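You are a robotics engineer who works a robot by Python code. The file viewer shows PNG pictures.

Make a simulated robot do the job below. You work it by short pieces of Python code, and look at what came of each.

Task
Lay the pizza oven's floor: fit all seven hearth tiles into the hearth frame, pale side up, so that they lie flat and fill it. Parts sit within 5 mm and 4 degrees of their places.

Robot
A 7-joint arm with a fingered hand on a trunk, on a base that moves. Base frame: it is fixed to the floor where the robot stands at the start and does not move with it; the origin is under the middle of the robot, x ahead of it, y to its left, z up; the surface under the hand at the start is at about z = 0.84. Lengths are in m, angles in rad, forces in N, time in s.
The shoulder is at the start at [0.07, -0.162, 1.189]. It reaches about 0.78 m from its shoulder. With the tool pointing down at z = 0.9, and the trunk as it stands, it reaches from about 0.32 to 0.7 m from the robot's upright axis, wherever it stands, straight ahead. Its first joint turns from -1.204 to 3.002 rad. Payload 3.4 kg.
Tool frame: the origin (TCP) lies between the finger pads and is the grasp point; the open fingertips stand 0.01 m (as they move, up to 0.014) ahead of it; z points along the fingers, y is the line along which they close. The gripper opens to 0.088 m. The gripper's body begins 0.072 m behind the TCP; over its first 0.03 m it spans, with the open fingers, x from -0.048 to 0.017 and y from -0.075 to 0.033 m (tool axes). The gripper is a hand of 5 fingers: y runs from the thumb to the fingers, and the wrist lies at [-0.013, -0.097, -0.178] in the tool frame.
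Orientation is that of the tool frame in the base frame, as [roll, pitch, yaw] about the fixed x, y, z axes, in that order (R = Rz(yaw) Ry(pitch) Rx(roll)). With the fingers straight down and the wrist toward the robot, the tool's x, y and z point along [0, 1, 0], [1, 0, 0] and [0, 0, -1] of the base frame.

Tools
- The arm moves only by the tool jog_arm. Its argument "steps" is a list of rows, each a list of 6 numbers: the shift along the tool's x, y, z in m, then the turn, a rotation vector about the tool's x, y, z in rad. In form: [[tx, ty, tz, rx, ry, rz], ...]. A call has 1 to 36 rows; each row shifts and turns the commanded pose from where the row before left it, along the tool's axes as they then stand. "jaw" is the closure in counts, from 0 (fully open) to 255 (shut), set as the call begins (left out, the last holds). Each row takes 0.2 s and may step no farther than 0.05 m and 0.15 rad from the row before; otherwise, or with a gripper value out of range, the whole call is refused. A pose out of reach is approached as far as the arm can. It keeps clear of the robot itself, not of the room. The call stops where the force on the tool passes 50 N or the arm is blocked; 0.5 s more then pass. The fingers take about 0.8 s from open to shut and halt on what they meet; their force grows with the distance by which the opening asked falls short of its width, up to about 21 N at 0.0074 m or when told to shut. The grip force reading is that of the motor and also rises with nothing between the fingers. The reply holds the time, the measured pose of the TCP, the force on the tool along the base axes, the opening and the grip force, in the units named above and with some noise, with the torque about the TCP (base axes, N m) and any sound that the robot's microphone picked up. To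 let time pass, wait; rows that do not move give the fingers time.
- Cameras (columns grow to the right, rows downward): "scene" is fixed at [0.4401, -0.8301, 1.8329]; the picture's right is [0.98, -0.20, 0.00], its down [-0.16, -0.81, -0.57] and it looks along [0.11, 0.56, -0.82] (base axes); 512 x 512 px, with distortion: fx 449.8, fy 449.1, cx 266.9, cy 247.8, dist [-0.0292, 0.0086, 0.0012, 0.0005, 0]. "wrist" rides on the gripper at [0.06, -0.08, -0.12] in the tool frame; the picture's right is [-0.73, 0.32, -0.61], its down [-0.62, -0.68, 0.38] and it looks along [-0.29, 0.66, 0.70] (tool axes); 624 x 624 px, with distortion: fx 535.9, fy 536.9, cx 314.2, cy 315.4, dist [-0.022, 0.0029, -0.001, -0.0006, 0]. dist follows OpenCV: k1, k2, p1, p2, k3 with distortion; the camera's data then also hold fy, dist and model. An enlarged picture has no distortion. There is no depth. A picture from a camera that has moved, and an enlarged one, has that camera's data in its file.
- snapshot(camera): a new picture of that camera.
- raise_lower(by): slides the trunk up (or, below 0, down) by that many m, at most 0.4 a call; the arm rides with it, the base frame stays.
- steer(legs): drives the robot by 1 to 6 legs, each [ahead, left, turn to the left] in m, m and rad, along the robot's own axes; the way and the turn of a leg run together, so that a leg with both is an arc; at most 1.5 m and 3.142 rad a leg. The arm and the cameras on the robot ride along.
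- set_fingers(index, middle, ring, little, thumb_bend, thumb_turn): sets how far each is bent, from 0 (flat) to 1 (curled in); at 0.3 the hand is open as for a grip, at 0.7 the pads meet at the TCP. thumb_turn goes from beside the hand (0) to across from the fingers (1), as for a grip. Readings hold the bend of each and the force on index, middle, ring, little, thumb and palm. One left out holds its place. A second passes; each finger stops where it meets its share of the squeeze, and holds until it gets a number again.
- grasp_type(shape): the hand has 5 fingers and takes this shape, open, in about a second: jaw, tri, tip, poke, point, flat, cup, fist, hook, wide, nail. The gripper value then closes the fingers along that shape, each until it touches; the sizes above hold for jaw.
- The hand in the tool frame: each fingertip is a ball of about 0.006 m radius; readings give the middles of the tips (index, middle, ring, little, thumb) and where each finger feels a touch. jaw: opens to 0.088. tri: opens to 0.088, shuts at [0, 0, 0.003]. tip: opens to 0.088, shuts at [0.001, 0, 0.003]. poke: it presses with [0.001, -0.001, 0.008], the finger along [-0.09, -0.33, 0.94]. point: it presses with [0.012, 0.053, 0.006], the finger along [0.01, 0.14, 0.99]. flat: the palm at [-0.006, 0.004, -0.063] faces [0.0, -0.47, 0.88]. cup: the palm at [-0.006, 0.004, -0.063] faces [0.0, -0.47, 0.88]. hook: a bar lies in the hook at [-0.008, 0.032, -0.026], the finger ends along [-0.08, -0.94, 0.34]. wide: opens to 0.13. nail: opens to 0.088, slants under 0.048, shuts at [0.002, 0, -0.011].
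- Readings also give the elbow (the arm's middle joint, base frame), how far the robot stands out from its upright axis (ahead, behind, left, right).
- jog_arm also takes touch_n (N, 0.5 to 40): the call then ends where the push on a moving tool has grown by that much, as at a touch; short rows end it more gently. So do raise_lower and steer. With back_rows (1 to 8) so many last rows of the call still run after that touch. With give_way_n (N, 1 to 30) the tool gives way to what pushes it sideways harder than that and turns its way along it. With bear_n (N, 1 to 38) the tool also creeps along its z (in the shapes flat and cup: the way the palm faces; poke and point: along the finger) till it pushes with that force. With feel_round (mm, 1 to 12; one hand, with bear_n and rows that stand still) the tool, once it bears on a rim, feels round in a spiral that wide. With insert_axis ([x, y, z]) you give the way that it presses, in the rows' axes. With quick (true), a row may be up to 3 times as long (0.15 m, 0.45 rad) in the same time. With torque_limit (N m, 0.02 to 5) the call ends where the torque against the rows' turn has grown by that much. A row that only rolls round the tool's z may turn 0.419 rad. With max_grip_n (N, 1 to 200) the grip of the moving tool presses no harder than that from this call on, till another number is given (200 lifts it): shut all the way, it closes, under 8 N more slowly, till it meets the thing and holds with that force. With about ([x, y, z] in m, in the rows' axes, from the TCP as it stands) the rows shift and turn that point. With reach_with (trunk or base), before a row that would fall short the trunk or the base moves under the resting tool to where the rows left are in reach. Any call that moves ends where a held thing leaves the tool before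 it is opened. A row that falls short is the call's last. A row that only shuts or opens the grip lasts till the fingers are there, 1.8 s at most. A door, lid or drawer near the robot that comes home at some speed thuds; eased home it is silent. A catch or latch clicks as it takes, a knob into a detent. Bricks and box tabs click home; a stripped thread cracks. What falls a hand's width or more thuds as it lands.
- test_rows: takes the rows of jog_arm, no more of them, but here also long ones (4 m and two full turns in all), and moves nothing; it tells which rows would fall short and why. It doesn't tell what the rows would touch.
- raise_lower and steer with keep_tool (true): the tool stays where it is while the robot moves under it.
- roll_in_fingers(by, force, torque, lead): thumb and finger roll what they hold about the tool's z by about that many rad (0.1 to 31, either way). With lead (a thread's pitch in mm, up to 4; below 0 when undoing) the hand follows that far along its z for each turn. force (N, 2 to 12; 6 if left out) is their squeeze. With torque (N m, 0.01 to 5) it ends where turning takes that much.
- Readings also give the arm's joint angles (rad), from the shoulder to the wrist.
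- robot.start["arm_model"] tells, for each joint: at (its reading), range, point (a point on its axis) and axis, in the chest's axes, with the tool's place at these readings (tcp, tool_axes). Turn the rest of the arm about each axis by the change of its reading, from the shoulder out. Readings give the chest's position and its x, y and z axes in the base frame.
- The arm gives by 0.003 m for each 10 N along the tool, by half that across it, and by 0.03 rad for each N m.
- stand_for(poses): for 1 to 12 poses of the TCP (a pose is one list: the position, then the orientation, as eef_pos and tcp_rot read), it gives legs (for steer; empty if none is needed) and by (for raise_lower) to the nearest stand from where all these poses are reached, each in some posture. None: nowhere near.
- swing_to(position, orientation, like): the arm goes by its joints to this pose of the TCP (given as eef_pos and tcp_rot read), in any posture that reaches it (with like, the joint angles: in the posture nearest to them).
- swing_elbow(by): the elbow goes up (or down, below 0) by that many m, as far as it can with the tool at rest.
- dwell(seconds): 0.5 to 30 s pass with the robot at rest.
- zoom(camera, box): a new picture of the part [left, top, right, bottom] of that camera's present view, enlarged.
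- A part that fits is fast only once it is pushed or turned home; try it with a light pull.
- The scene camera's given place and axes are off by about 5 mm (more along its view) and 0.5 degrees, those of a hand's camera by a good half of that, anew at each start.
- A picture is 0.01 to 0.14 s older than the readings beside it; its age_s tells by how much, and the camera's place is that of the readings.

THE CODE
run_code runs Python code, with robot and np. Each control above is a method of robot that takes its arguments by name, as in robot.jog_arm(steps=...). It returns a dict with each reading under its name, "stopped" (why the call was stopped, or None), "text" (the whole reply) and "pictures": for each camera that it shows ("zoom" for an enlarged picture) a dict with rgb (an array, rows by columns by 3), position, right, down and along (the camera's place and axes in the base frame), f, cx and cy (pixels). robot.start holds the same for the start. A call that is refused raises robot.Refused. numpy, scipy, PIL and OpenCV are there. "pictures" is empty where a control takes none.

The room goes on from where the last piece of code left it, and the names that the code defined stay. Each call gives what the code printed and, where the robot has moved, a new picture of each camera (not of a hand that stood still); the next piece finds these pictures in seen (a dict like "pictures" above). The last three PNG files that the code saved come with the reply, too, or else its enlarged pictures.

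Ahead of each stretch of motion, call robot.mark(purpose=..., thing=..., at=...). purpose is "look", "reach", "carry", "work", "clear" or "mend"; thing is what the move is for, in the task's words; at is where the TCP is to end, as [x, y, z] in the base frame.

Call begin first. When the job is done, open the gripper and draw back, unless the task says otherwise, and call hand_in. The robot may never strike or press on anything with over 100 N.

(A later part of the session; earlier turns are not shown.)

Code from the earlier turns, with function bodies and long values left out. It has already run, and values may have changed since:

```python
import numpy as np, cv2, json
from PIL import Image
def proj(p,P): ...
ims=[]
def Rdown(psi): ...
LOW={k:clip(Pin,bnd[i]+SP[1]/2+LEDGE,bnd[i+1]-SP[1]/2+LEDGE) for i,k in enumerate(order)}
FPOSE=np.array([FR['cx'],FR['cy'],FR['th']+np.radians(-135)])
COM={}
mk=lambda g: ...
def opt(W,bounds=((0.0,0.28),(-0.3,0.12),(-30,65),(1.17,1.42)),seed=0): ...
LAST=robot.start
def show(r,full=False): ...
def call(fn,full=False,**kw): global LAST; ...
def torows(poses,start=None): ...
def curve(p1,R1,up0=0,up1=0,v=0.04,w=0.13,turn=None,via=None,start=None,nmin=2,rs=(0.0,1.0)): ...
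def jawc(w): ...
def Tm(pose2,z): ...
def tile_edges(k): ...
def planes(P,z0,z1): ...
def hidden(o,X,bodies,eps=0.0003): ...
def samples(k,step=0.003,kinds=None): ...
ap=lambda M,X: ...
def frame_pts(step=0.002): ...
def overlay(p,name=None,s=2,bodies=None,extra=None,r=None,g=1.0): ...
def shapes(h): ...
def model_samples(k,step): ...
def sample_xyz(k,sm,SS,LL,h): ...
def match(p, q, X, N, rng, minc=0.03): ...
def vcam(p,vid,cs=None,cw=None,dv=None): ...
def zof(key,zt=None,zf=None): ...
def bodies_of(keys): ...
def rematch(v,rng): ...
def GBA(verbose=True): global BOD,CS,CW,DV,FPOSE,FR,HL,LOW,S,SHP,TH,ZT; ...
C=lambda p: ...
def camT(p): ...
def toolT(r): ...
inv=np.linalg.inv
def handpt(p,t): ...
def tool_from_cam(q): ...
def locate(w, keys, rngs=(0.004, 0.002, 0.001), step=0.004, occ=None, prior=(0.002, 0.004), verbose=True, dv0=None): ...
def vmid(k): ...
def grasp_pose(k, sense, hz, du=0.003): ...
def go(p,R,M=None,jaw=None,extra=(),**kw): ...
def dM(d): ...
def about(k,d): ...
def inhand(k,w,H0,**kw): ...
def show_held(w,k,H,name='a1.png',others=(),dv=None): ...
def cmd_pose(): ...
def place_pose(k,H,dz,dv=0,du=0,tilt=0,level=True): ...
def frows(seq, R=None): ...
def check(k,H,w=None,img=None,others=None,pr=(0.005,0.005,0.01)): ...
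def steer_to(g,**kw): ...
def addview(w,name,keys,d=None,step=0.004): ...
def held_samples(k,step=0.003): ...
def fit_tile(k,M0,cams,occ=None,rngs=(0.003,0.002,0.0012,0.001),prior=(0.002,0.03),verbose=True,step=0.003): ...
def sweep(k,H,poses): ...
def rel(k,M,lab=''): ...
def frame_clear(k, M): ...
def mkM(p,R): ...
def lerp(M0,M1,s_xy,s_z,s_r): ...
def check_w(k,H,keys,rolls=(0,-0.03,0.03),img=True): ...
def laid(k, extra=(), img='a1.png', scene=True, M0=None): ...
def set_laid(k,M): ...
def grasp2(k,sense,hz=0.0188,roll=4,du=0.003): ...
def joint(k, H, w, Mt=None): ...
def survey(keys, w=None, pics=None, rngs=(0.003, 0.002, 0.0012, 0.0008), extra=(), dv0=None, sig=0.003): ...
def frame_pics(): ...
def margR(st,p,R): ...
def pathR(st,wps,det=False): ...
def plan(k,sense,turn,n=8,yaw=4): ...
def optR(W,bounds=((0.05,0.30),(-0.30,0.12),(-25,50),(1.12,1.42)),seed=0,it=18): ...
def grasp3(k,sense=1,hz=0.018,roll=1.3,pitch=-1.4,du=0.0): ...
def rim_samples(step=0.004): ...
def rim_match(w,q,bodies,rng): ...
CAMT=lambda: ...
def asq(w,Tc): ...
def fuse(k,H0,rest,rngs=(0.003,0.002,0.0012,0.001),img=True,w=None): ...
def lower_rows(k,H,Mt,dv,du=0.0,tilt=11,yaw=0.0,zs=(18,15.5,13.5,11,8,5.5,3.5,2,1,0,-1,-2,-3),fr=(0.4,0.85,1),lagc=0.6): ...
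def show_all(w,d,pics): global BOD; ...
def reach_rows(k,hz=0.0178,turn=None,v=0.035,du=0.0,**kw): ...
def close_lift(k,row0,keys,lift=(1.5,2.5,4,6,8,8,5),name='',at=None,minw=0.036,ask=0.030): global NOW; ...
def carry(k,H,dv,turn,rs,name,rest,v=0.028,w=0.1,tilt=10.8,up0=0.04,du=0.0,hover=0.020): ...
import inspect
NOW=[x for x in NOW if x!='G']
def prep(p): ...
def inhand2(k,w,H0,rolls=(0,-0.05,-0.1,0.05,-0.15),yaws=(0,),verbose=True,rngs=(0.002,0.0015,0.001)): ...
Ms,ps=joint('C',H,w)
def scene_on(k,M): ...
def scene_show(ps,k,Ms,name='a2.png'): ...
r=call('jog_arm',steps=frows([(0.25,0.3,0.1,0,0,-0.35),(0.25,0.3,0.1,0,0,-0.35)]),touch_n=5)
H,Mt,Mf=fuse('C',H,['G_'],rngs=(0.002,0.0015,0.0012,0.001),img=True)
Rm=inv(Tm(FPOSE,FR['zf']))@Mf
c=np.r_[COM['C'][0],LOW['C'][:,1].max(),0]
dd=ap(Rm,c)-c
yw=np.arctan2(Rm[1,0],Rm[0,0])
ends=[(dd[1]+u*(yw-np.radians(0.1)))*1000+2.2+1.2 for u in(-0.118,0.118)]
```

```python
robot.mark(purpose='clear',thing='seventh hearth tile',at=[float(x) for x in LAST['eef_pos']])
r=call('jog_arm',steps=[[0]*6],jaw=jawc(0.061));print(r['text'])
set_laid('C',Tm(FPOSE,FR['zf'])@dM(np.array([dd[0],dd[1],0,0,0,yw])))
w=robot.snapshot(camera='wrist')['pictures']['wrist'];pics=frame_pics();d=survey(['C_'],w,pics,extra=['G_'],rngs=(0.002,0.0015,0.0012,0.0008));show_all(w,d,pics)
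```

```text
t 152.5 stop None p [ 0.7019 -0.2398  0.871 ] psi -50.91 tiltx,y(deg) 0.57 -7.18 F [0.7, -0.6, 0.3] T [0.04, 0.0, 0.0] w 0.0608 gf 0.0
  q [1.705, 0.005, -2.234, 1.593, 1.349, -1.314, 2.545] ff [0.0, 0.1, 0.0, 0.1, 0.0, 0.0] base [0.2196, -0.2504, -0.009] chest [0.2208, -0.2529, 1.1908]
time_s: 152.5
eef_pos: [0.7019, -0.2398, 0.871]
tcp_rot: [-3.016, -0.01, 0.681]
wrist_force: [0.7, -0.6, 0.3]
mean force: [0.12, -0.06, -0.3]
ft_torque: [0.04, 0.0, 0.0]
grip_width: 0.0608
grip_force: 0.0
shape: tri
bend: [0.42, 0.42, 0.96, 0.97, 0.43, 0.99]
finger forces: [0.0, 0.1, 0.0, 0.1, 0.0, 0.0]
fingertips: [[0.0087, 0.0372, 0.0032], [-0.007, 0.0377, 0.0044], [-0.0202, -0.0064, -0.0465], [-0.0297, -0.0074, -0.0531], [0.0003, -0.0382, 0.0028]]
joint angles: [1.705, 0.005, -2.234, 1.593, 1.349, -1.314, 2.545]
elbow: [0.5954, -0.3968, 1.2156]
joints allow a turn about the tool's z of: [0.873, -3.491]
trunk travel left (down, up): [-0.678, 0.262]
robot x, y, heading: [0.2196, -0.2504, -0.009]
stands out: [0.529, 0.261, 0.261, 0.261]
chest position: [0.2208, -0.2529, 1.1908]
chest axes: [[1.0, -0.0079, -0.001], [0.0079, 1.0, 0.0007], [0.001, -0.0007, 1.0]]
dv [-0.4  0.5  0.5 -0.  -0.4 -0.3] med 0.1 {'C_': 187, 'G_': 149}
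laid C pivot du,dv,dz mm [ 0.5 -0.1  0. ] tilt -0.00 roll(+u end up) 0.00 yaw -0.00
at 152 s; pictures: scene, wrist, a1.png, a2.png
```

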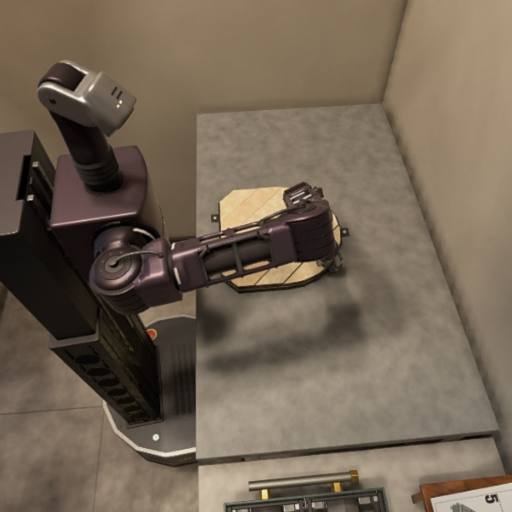

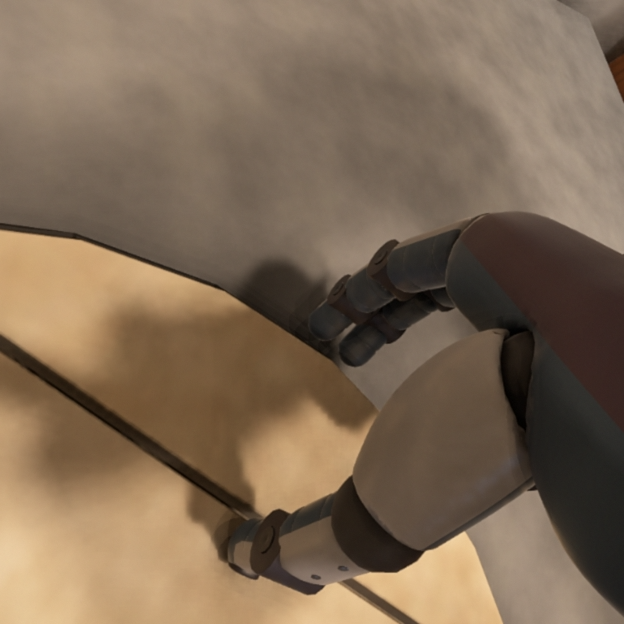

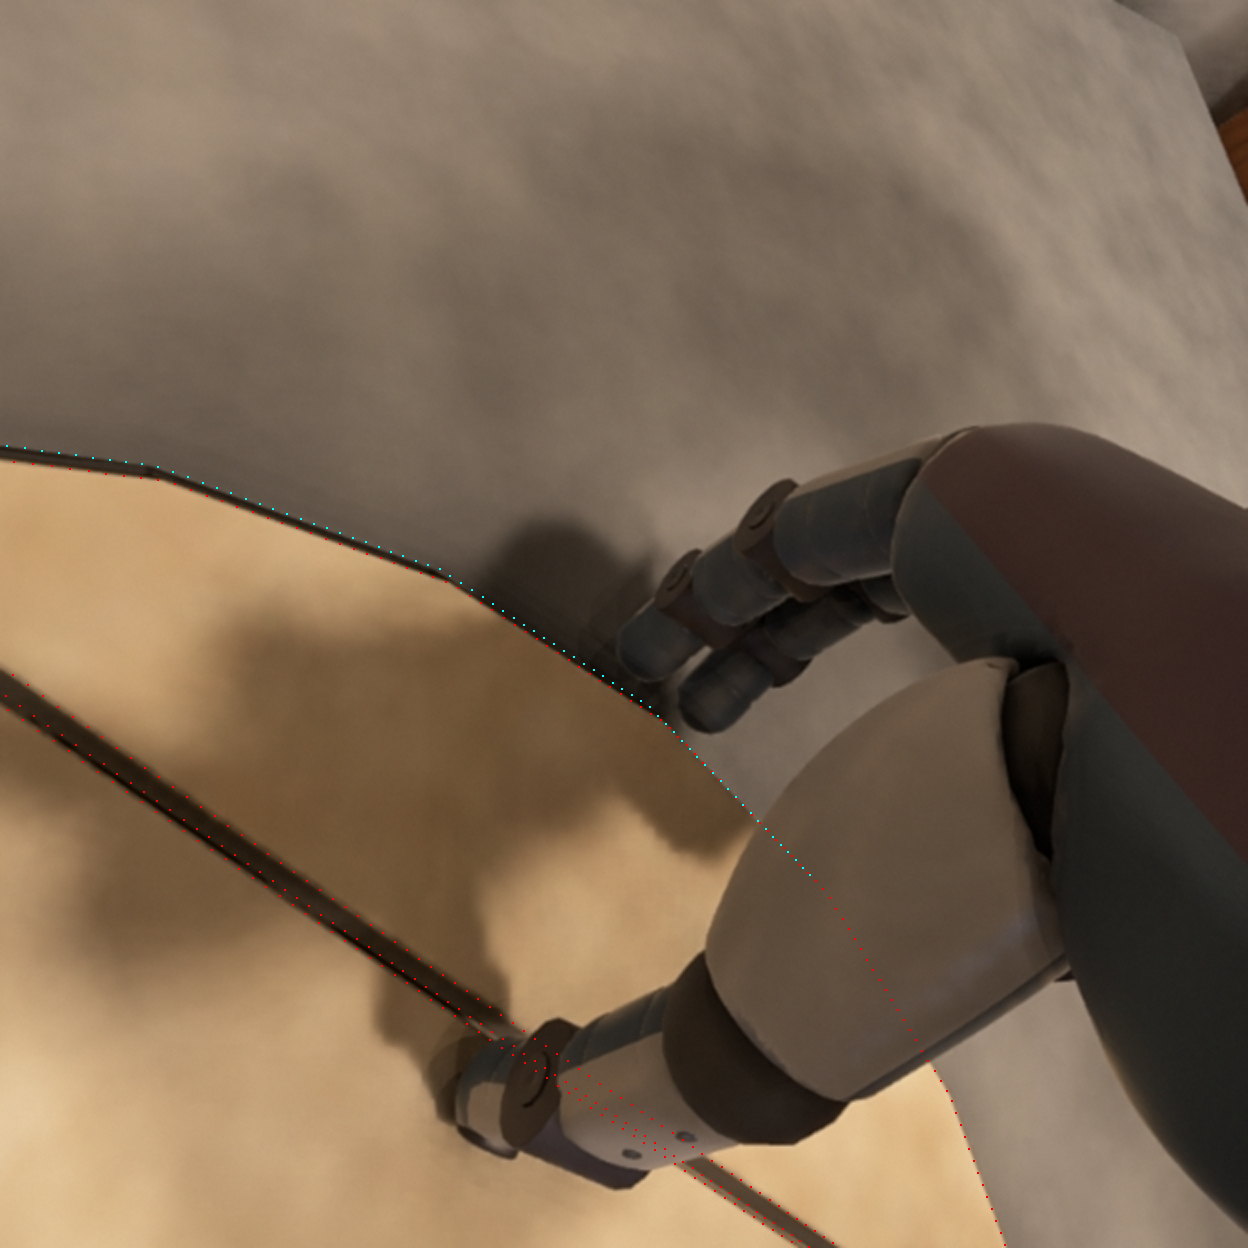

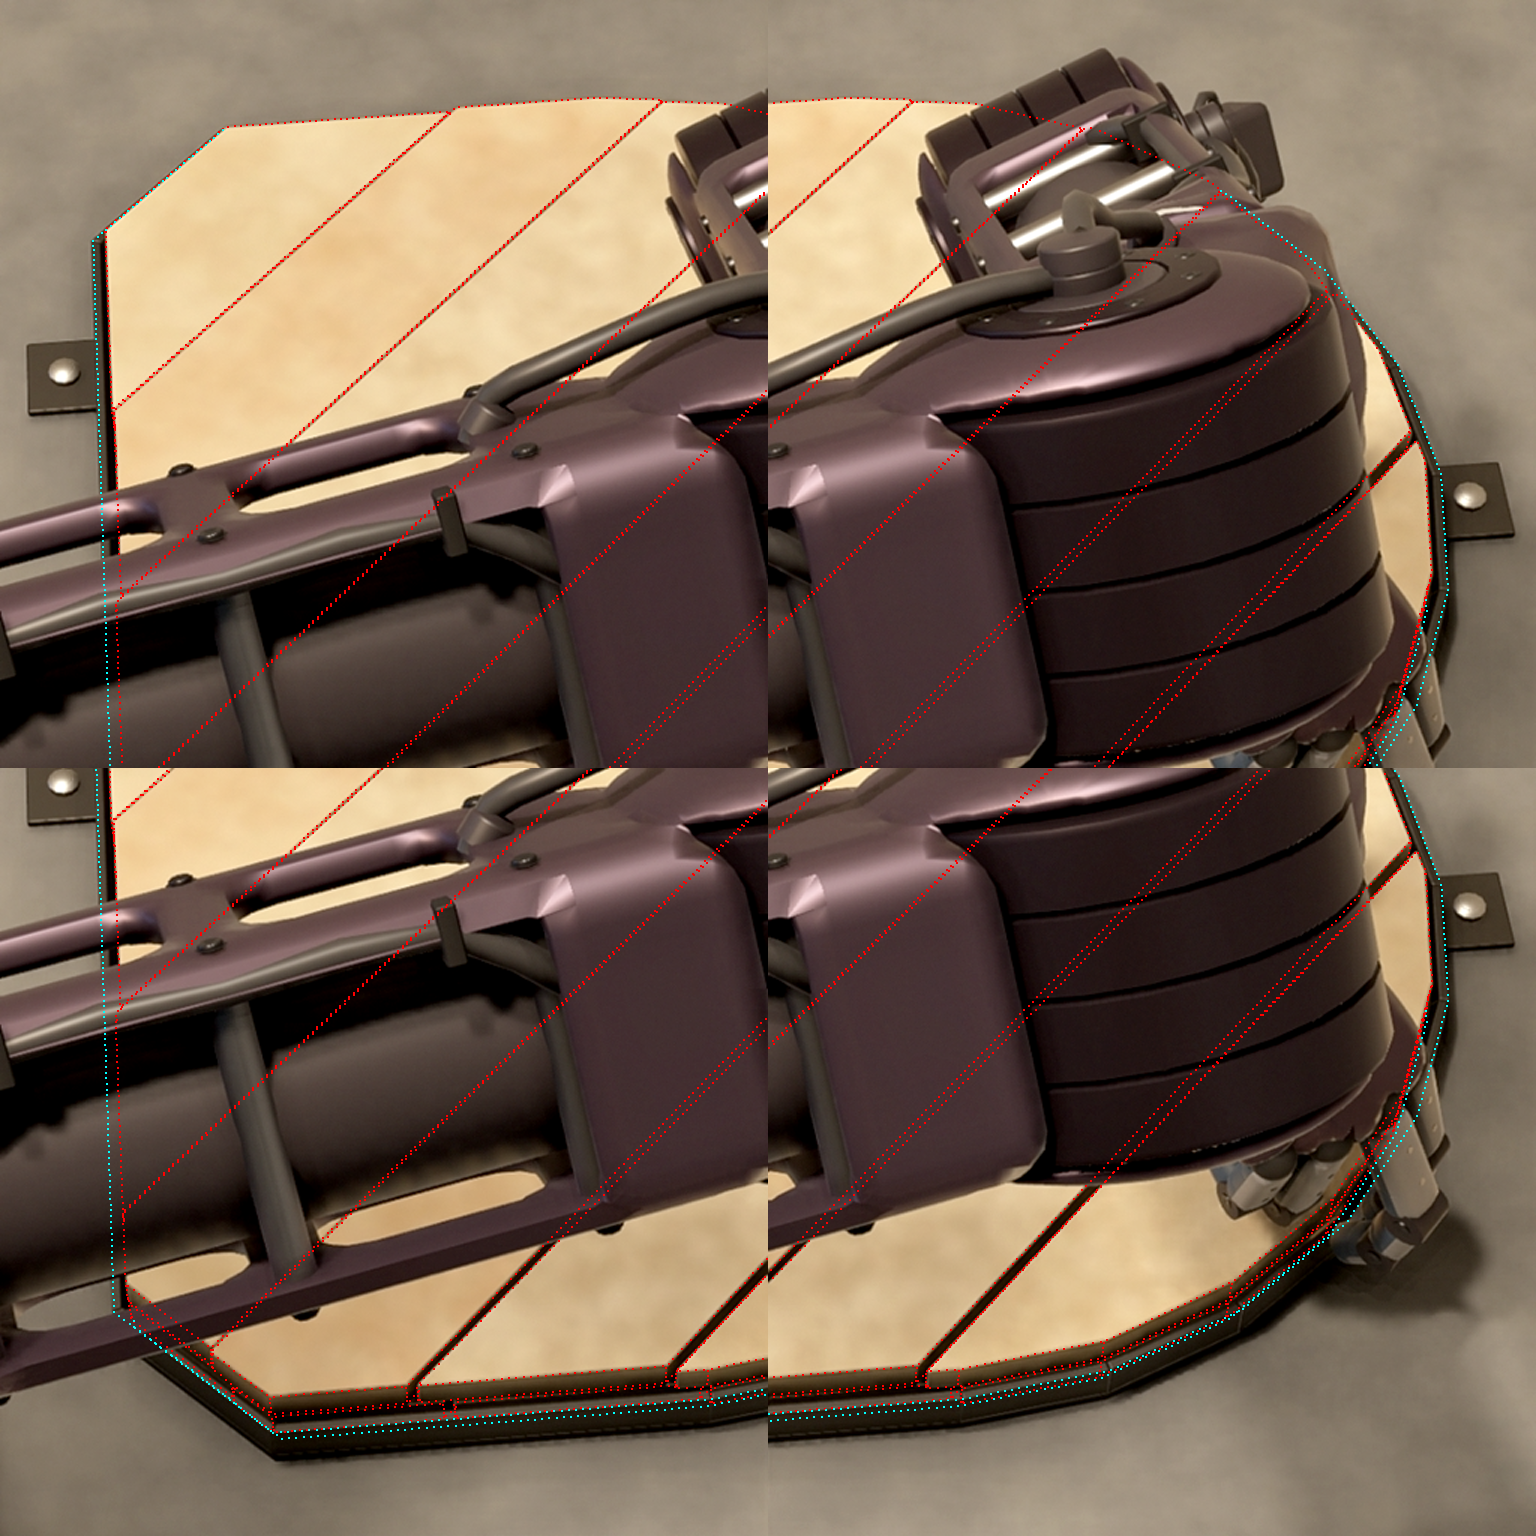

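```python
st=cmd_pose();pE=np.array([0.67,-0.54,0.98]);RE=Rdown(np.radians(0))
ps_=[(st[0]+[0,0,z],st[1]) for z in (0.004,0.014)];ps_+=curve(pE,RE,0.09,0.0,start=ps_[-1],rs=(0.05,0.95),v=0.035)[1:]
rows=torows(ps_,st);t=robot.test_rows(steps=rows)['text'];print(len(rows),t)
if t.startswith('every'):
    robot.mark(purpose='clear',thing='hearth tiles',at=[float(x) for x in pE])
    r=call('jog_arm',steps=rows,jaw=0)
    pics=frame_pics();keys=['F_','B_','A_','E_','D_','G_','C_'];survey(keys,None,pics,rngs=(0.0012,0.001,0.0008),sig=0.002)
    BOD=bodies_of(NOW)
    Image.fromarray(np.vstack([np.hstack([overlay(pics[j+i],None,s=1.5,g=0.7) for i in(0,2)]) for j in(0,1)])).save('a2.png')
    z=robot.zoom(camera='scene',box=[205,165,355,315])['pictures']['zoom'];Image.fromarray(z['rgb']).resize((1200,1200),Image.LANCZOS).save('a1.png')
```

```text
13 every row is in reach
fingertips at the last pose, as now bent (base frame): [[0.707, -0.532, 0.977], [0.707, -0.547, 0.976], [0.663, -0.561, 1.027], [0.661, -0.57, 1.033], [0.632, -0.54, 0.978]]
t 156.4 stop None p [ 0.6698 -0.5386  0.9828] psi -0.10 tiltx,y(deg) 0.17 0.09 F [0.3, 0.2, -0.1] T [0.01, 0.0, 0.02] w 0.088 gf 0.0
  q [2.039, 1.353, -2.21, 2.189, 0.991, -0.962, 1.031] ff [0.0, 0.1, 0.0, 0.1, 0.0, 0.0] base [0.2196, -0.2504, -0.009] chest [0.2196, -0.254, 1.1884]
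dv [0. 0. 0. 0. 0. 0.] med 0.28 {'F_': 124, 'B_': 275, 'A_': 419, 'E_': 490, 'D_': 501, 'G_': 415, 'C_': 251}
laid F pivot du,dv,dz mm [ 0.7 -0.7  0. ] tilt -0.00 roll(+u end up) 0.00 yaw 0.08
laid B pivot du,dv,dz mm [-1.  -1.4  0. ] tilt -0.00 roll(+u end up) 0.00 yaw 0.15
laid A pivot du,dv,dz mm [ 0.4 -2.1  0. ] tilt -0.00 roll(+u end up) 0.00 yaw 0.14
laid E pivot du,dv,dz mm [-0.5 -2.8  0. ] tilt -0.00 roll(+u end up) 0.00 yaw 0.16
laid D pivot du,dv,dz mm [ 0.5 -3.3  0. ] tilt -0.00 roll(+u end up) 0.00 yaw 0.14
laid G pivot du,dv,dz mm [-0.4 -2.2  0. ] tilt -0.00 roll(+u end up) 0.00 yaw 0.07
laid C pivot du,dv,dz mm [ 0.4 -0.   0. ] tilt -0.00 roll(+u end up) 0.00 yaw 0.01
at 156 s; pictures: scene, wrist, a2.png, a1.png
```

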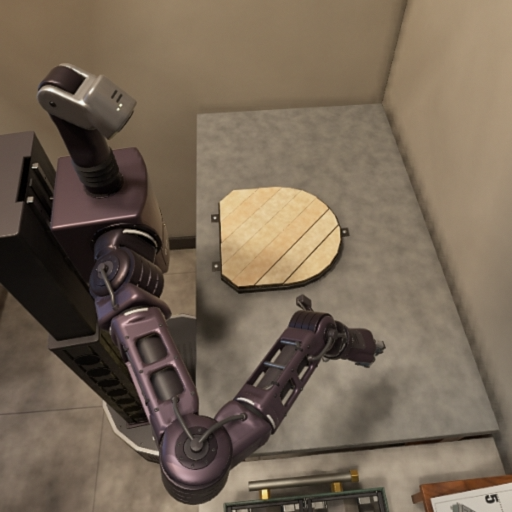

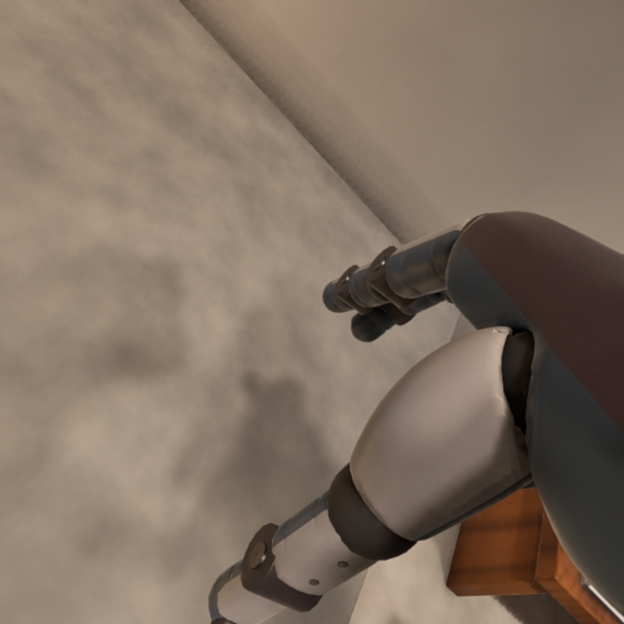

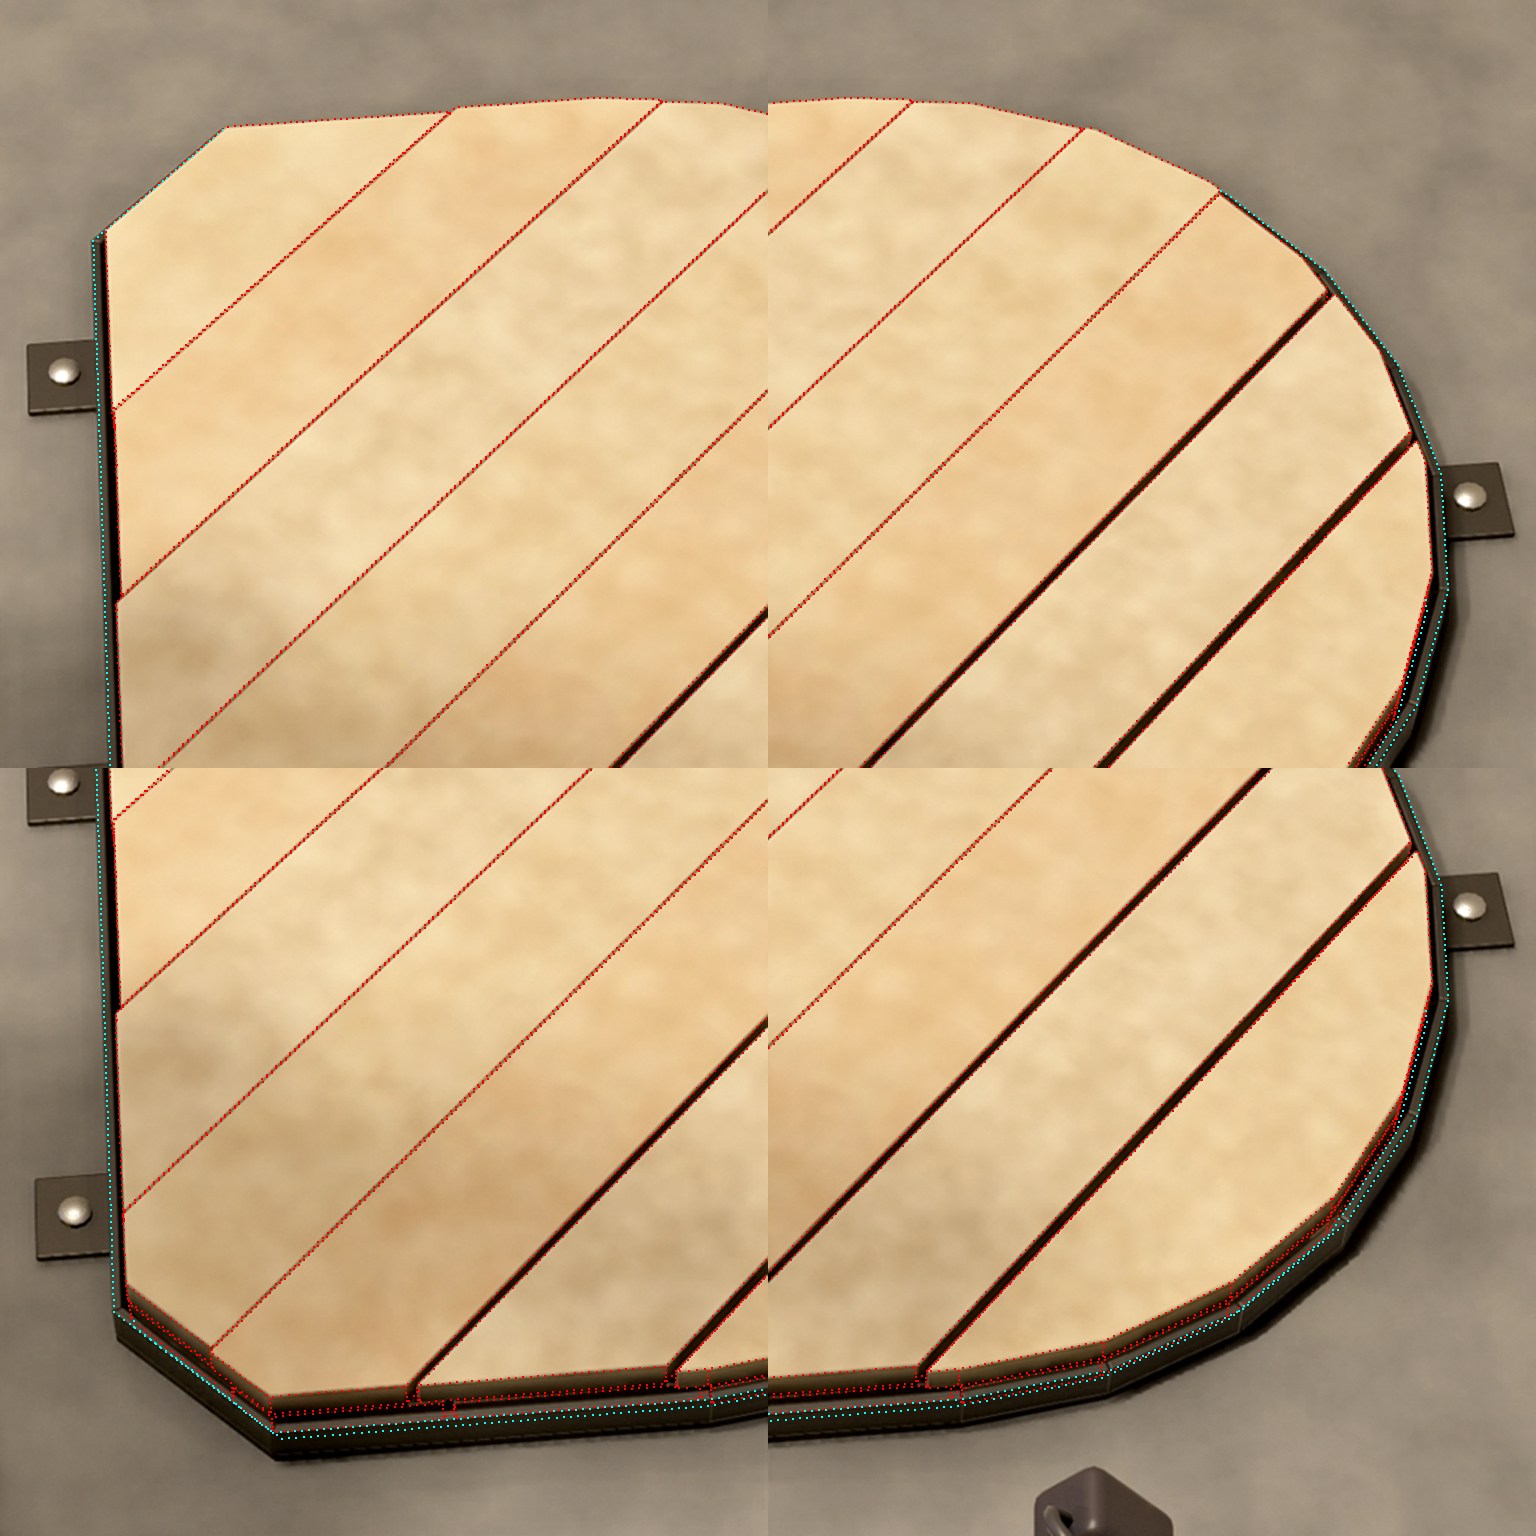

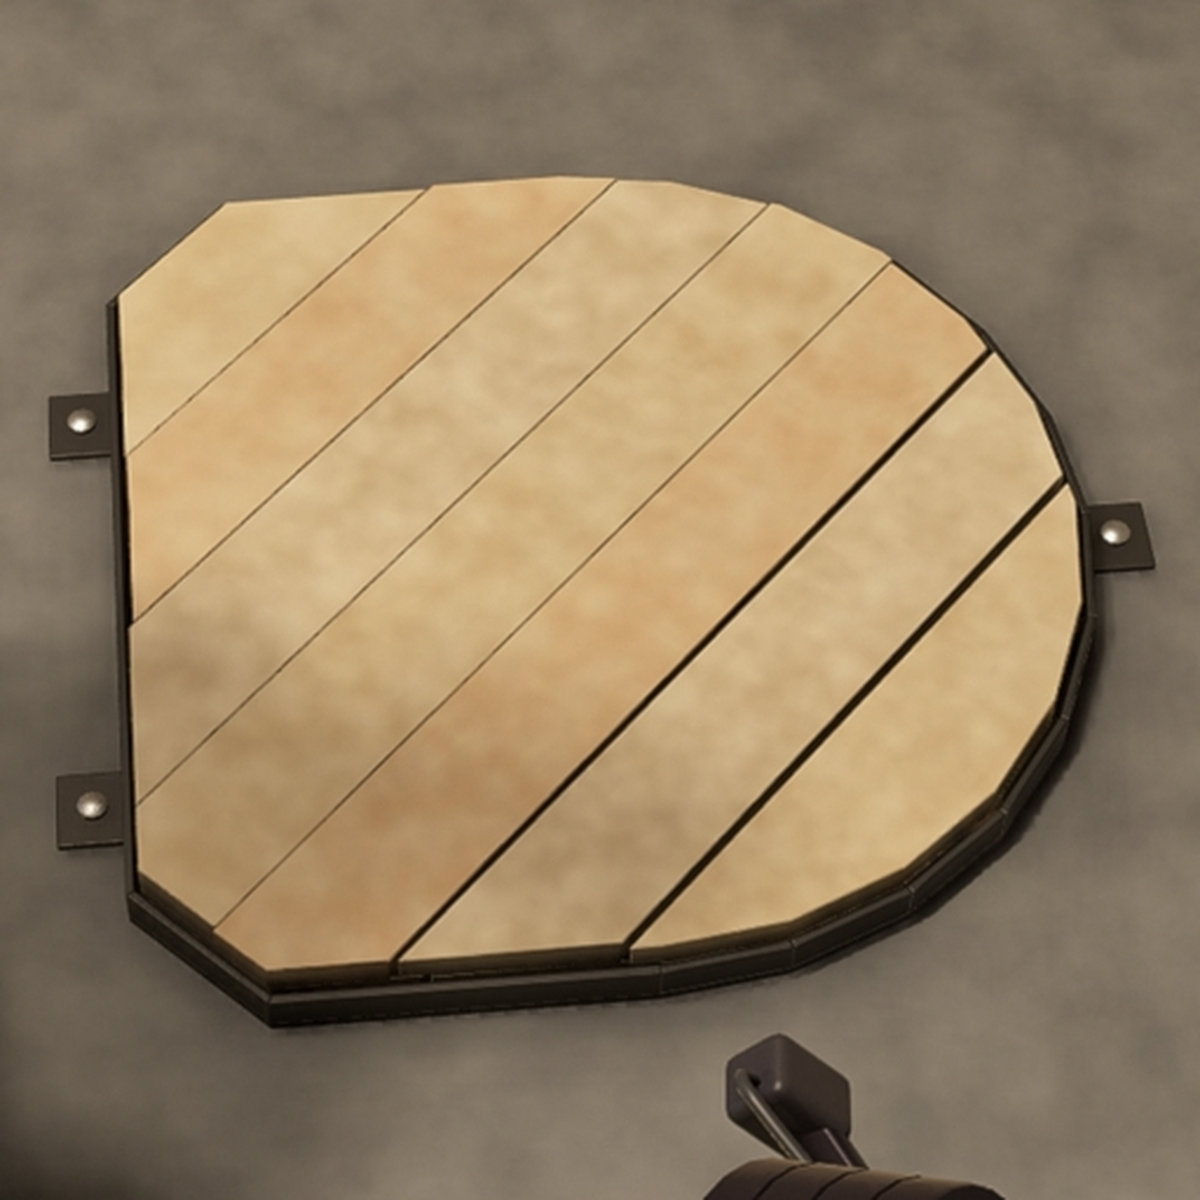

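Request:
hand_in()

```text
Handed in.
```

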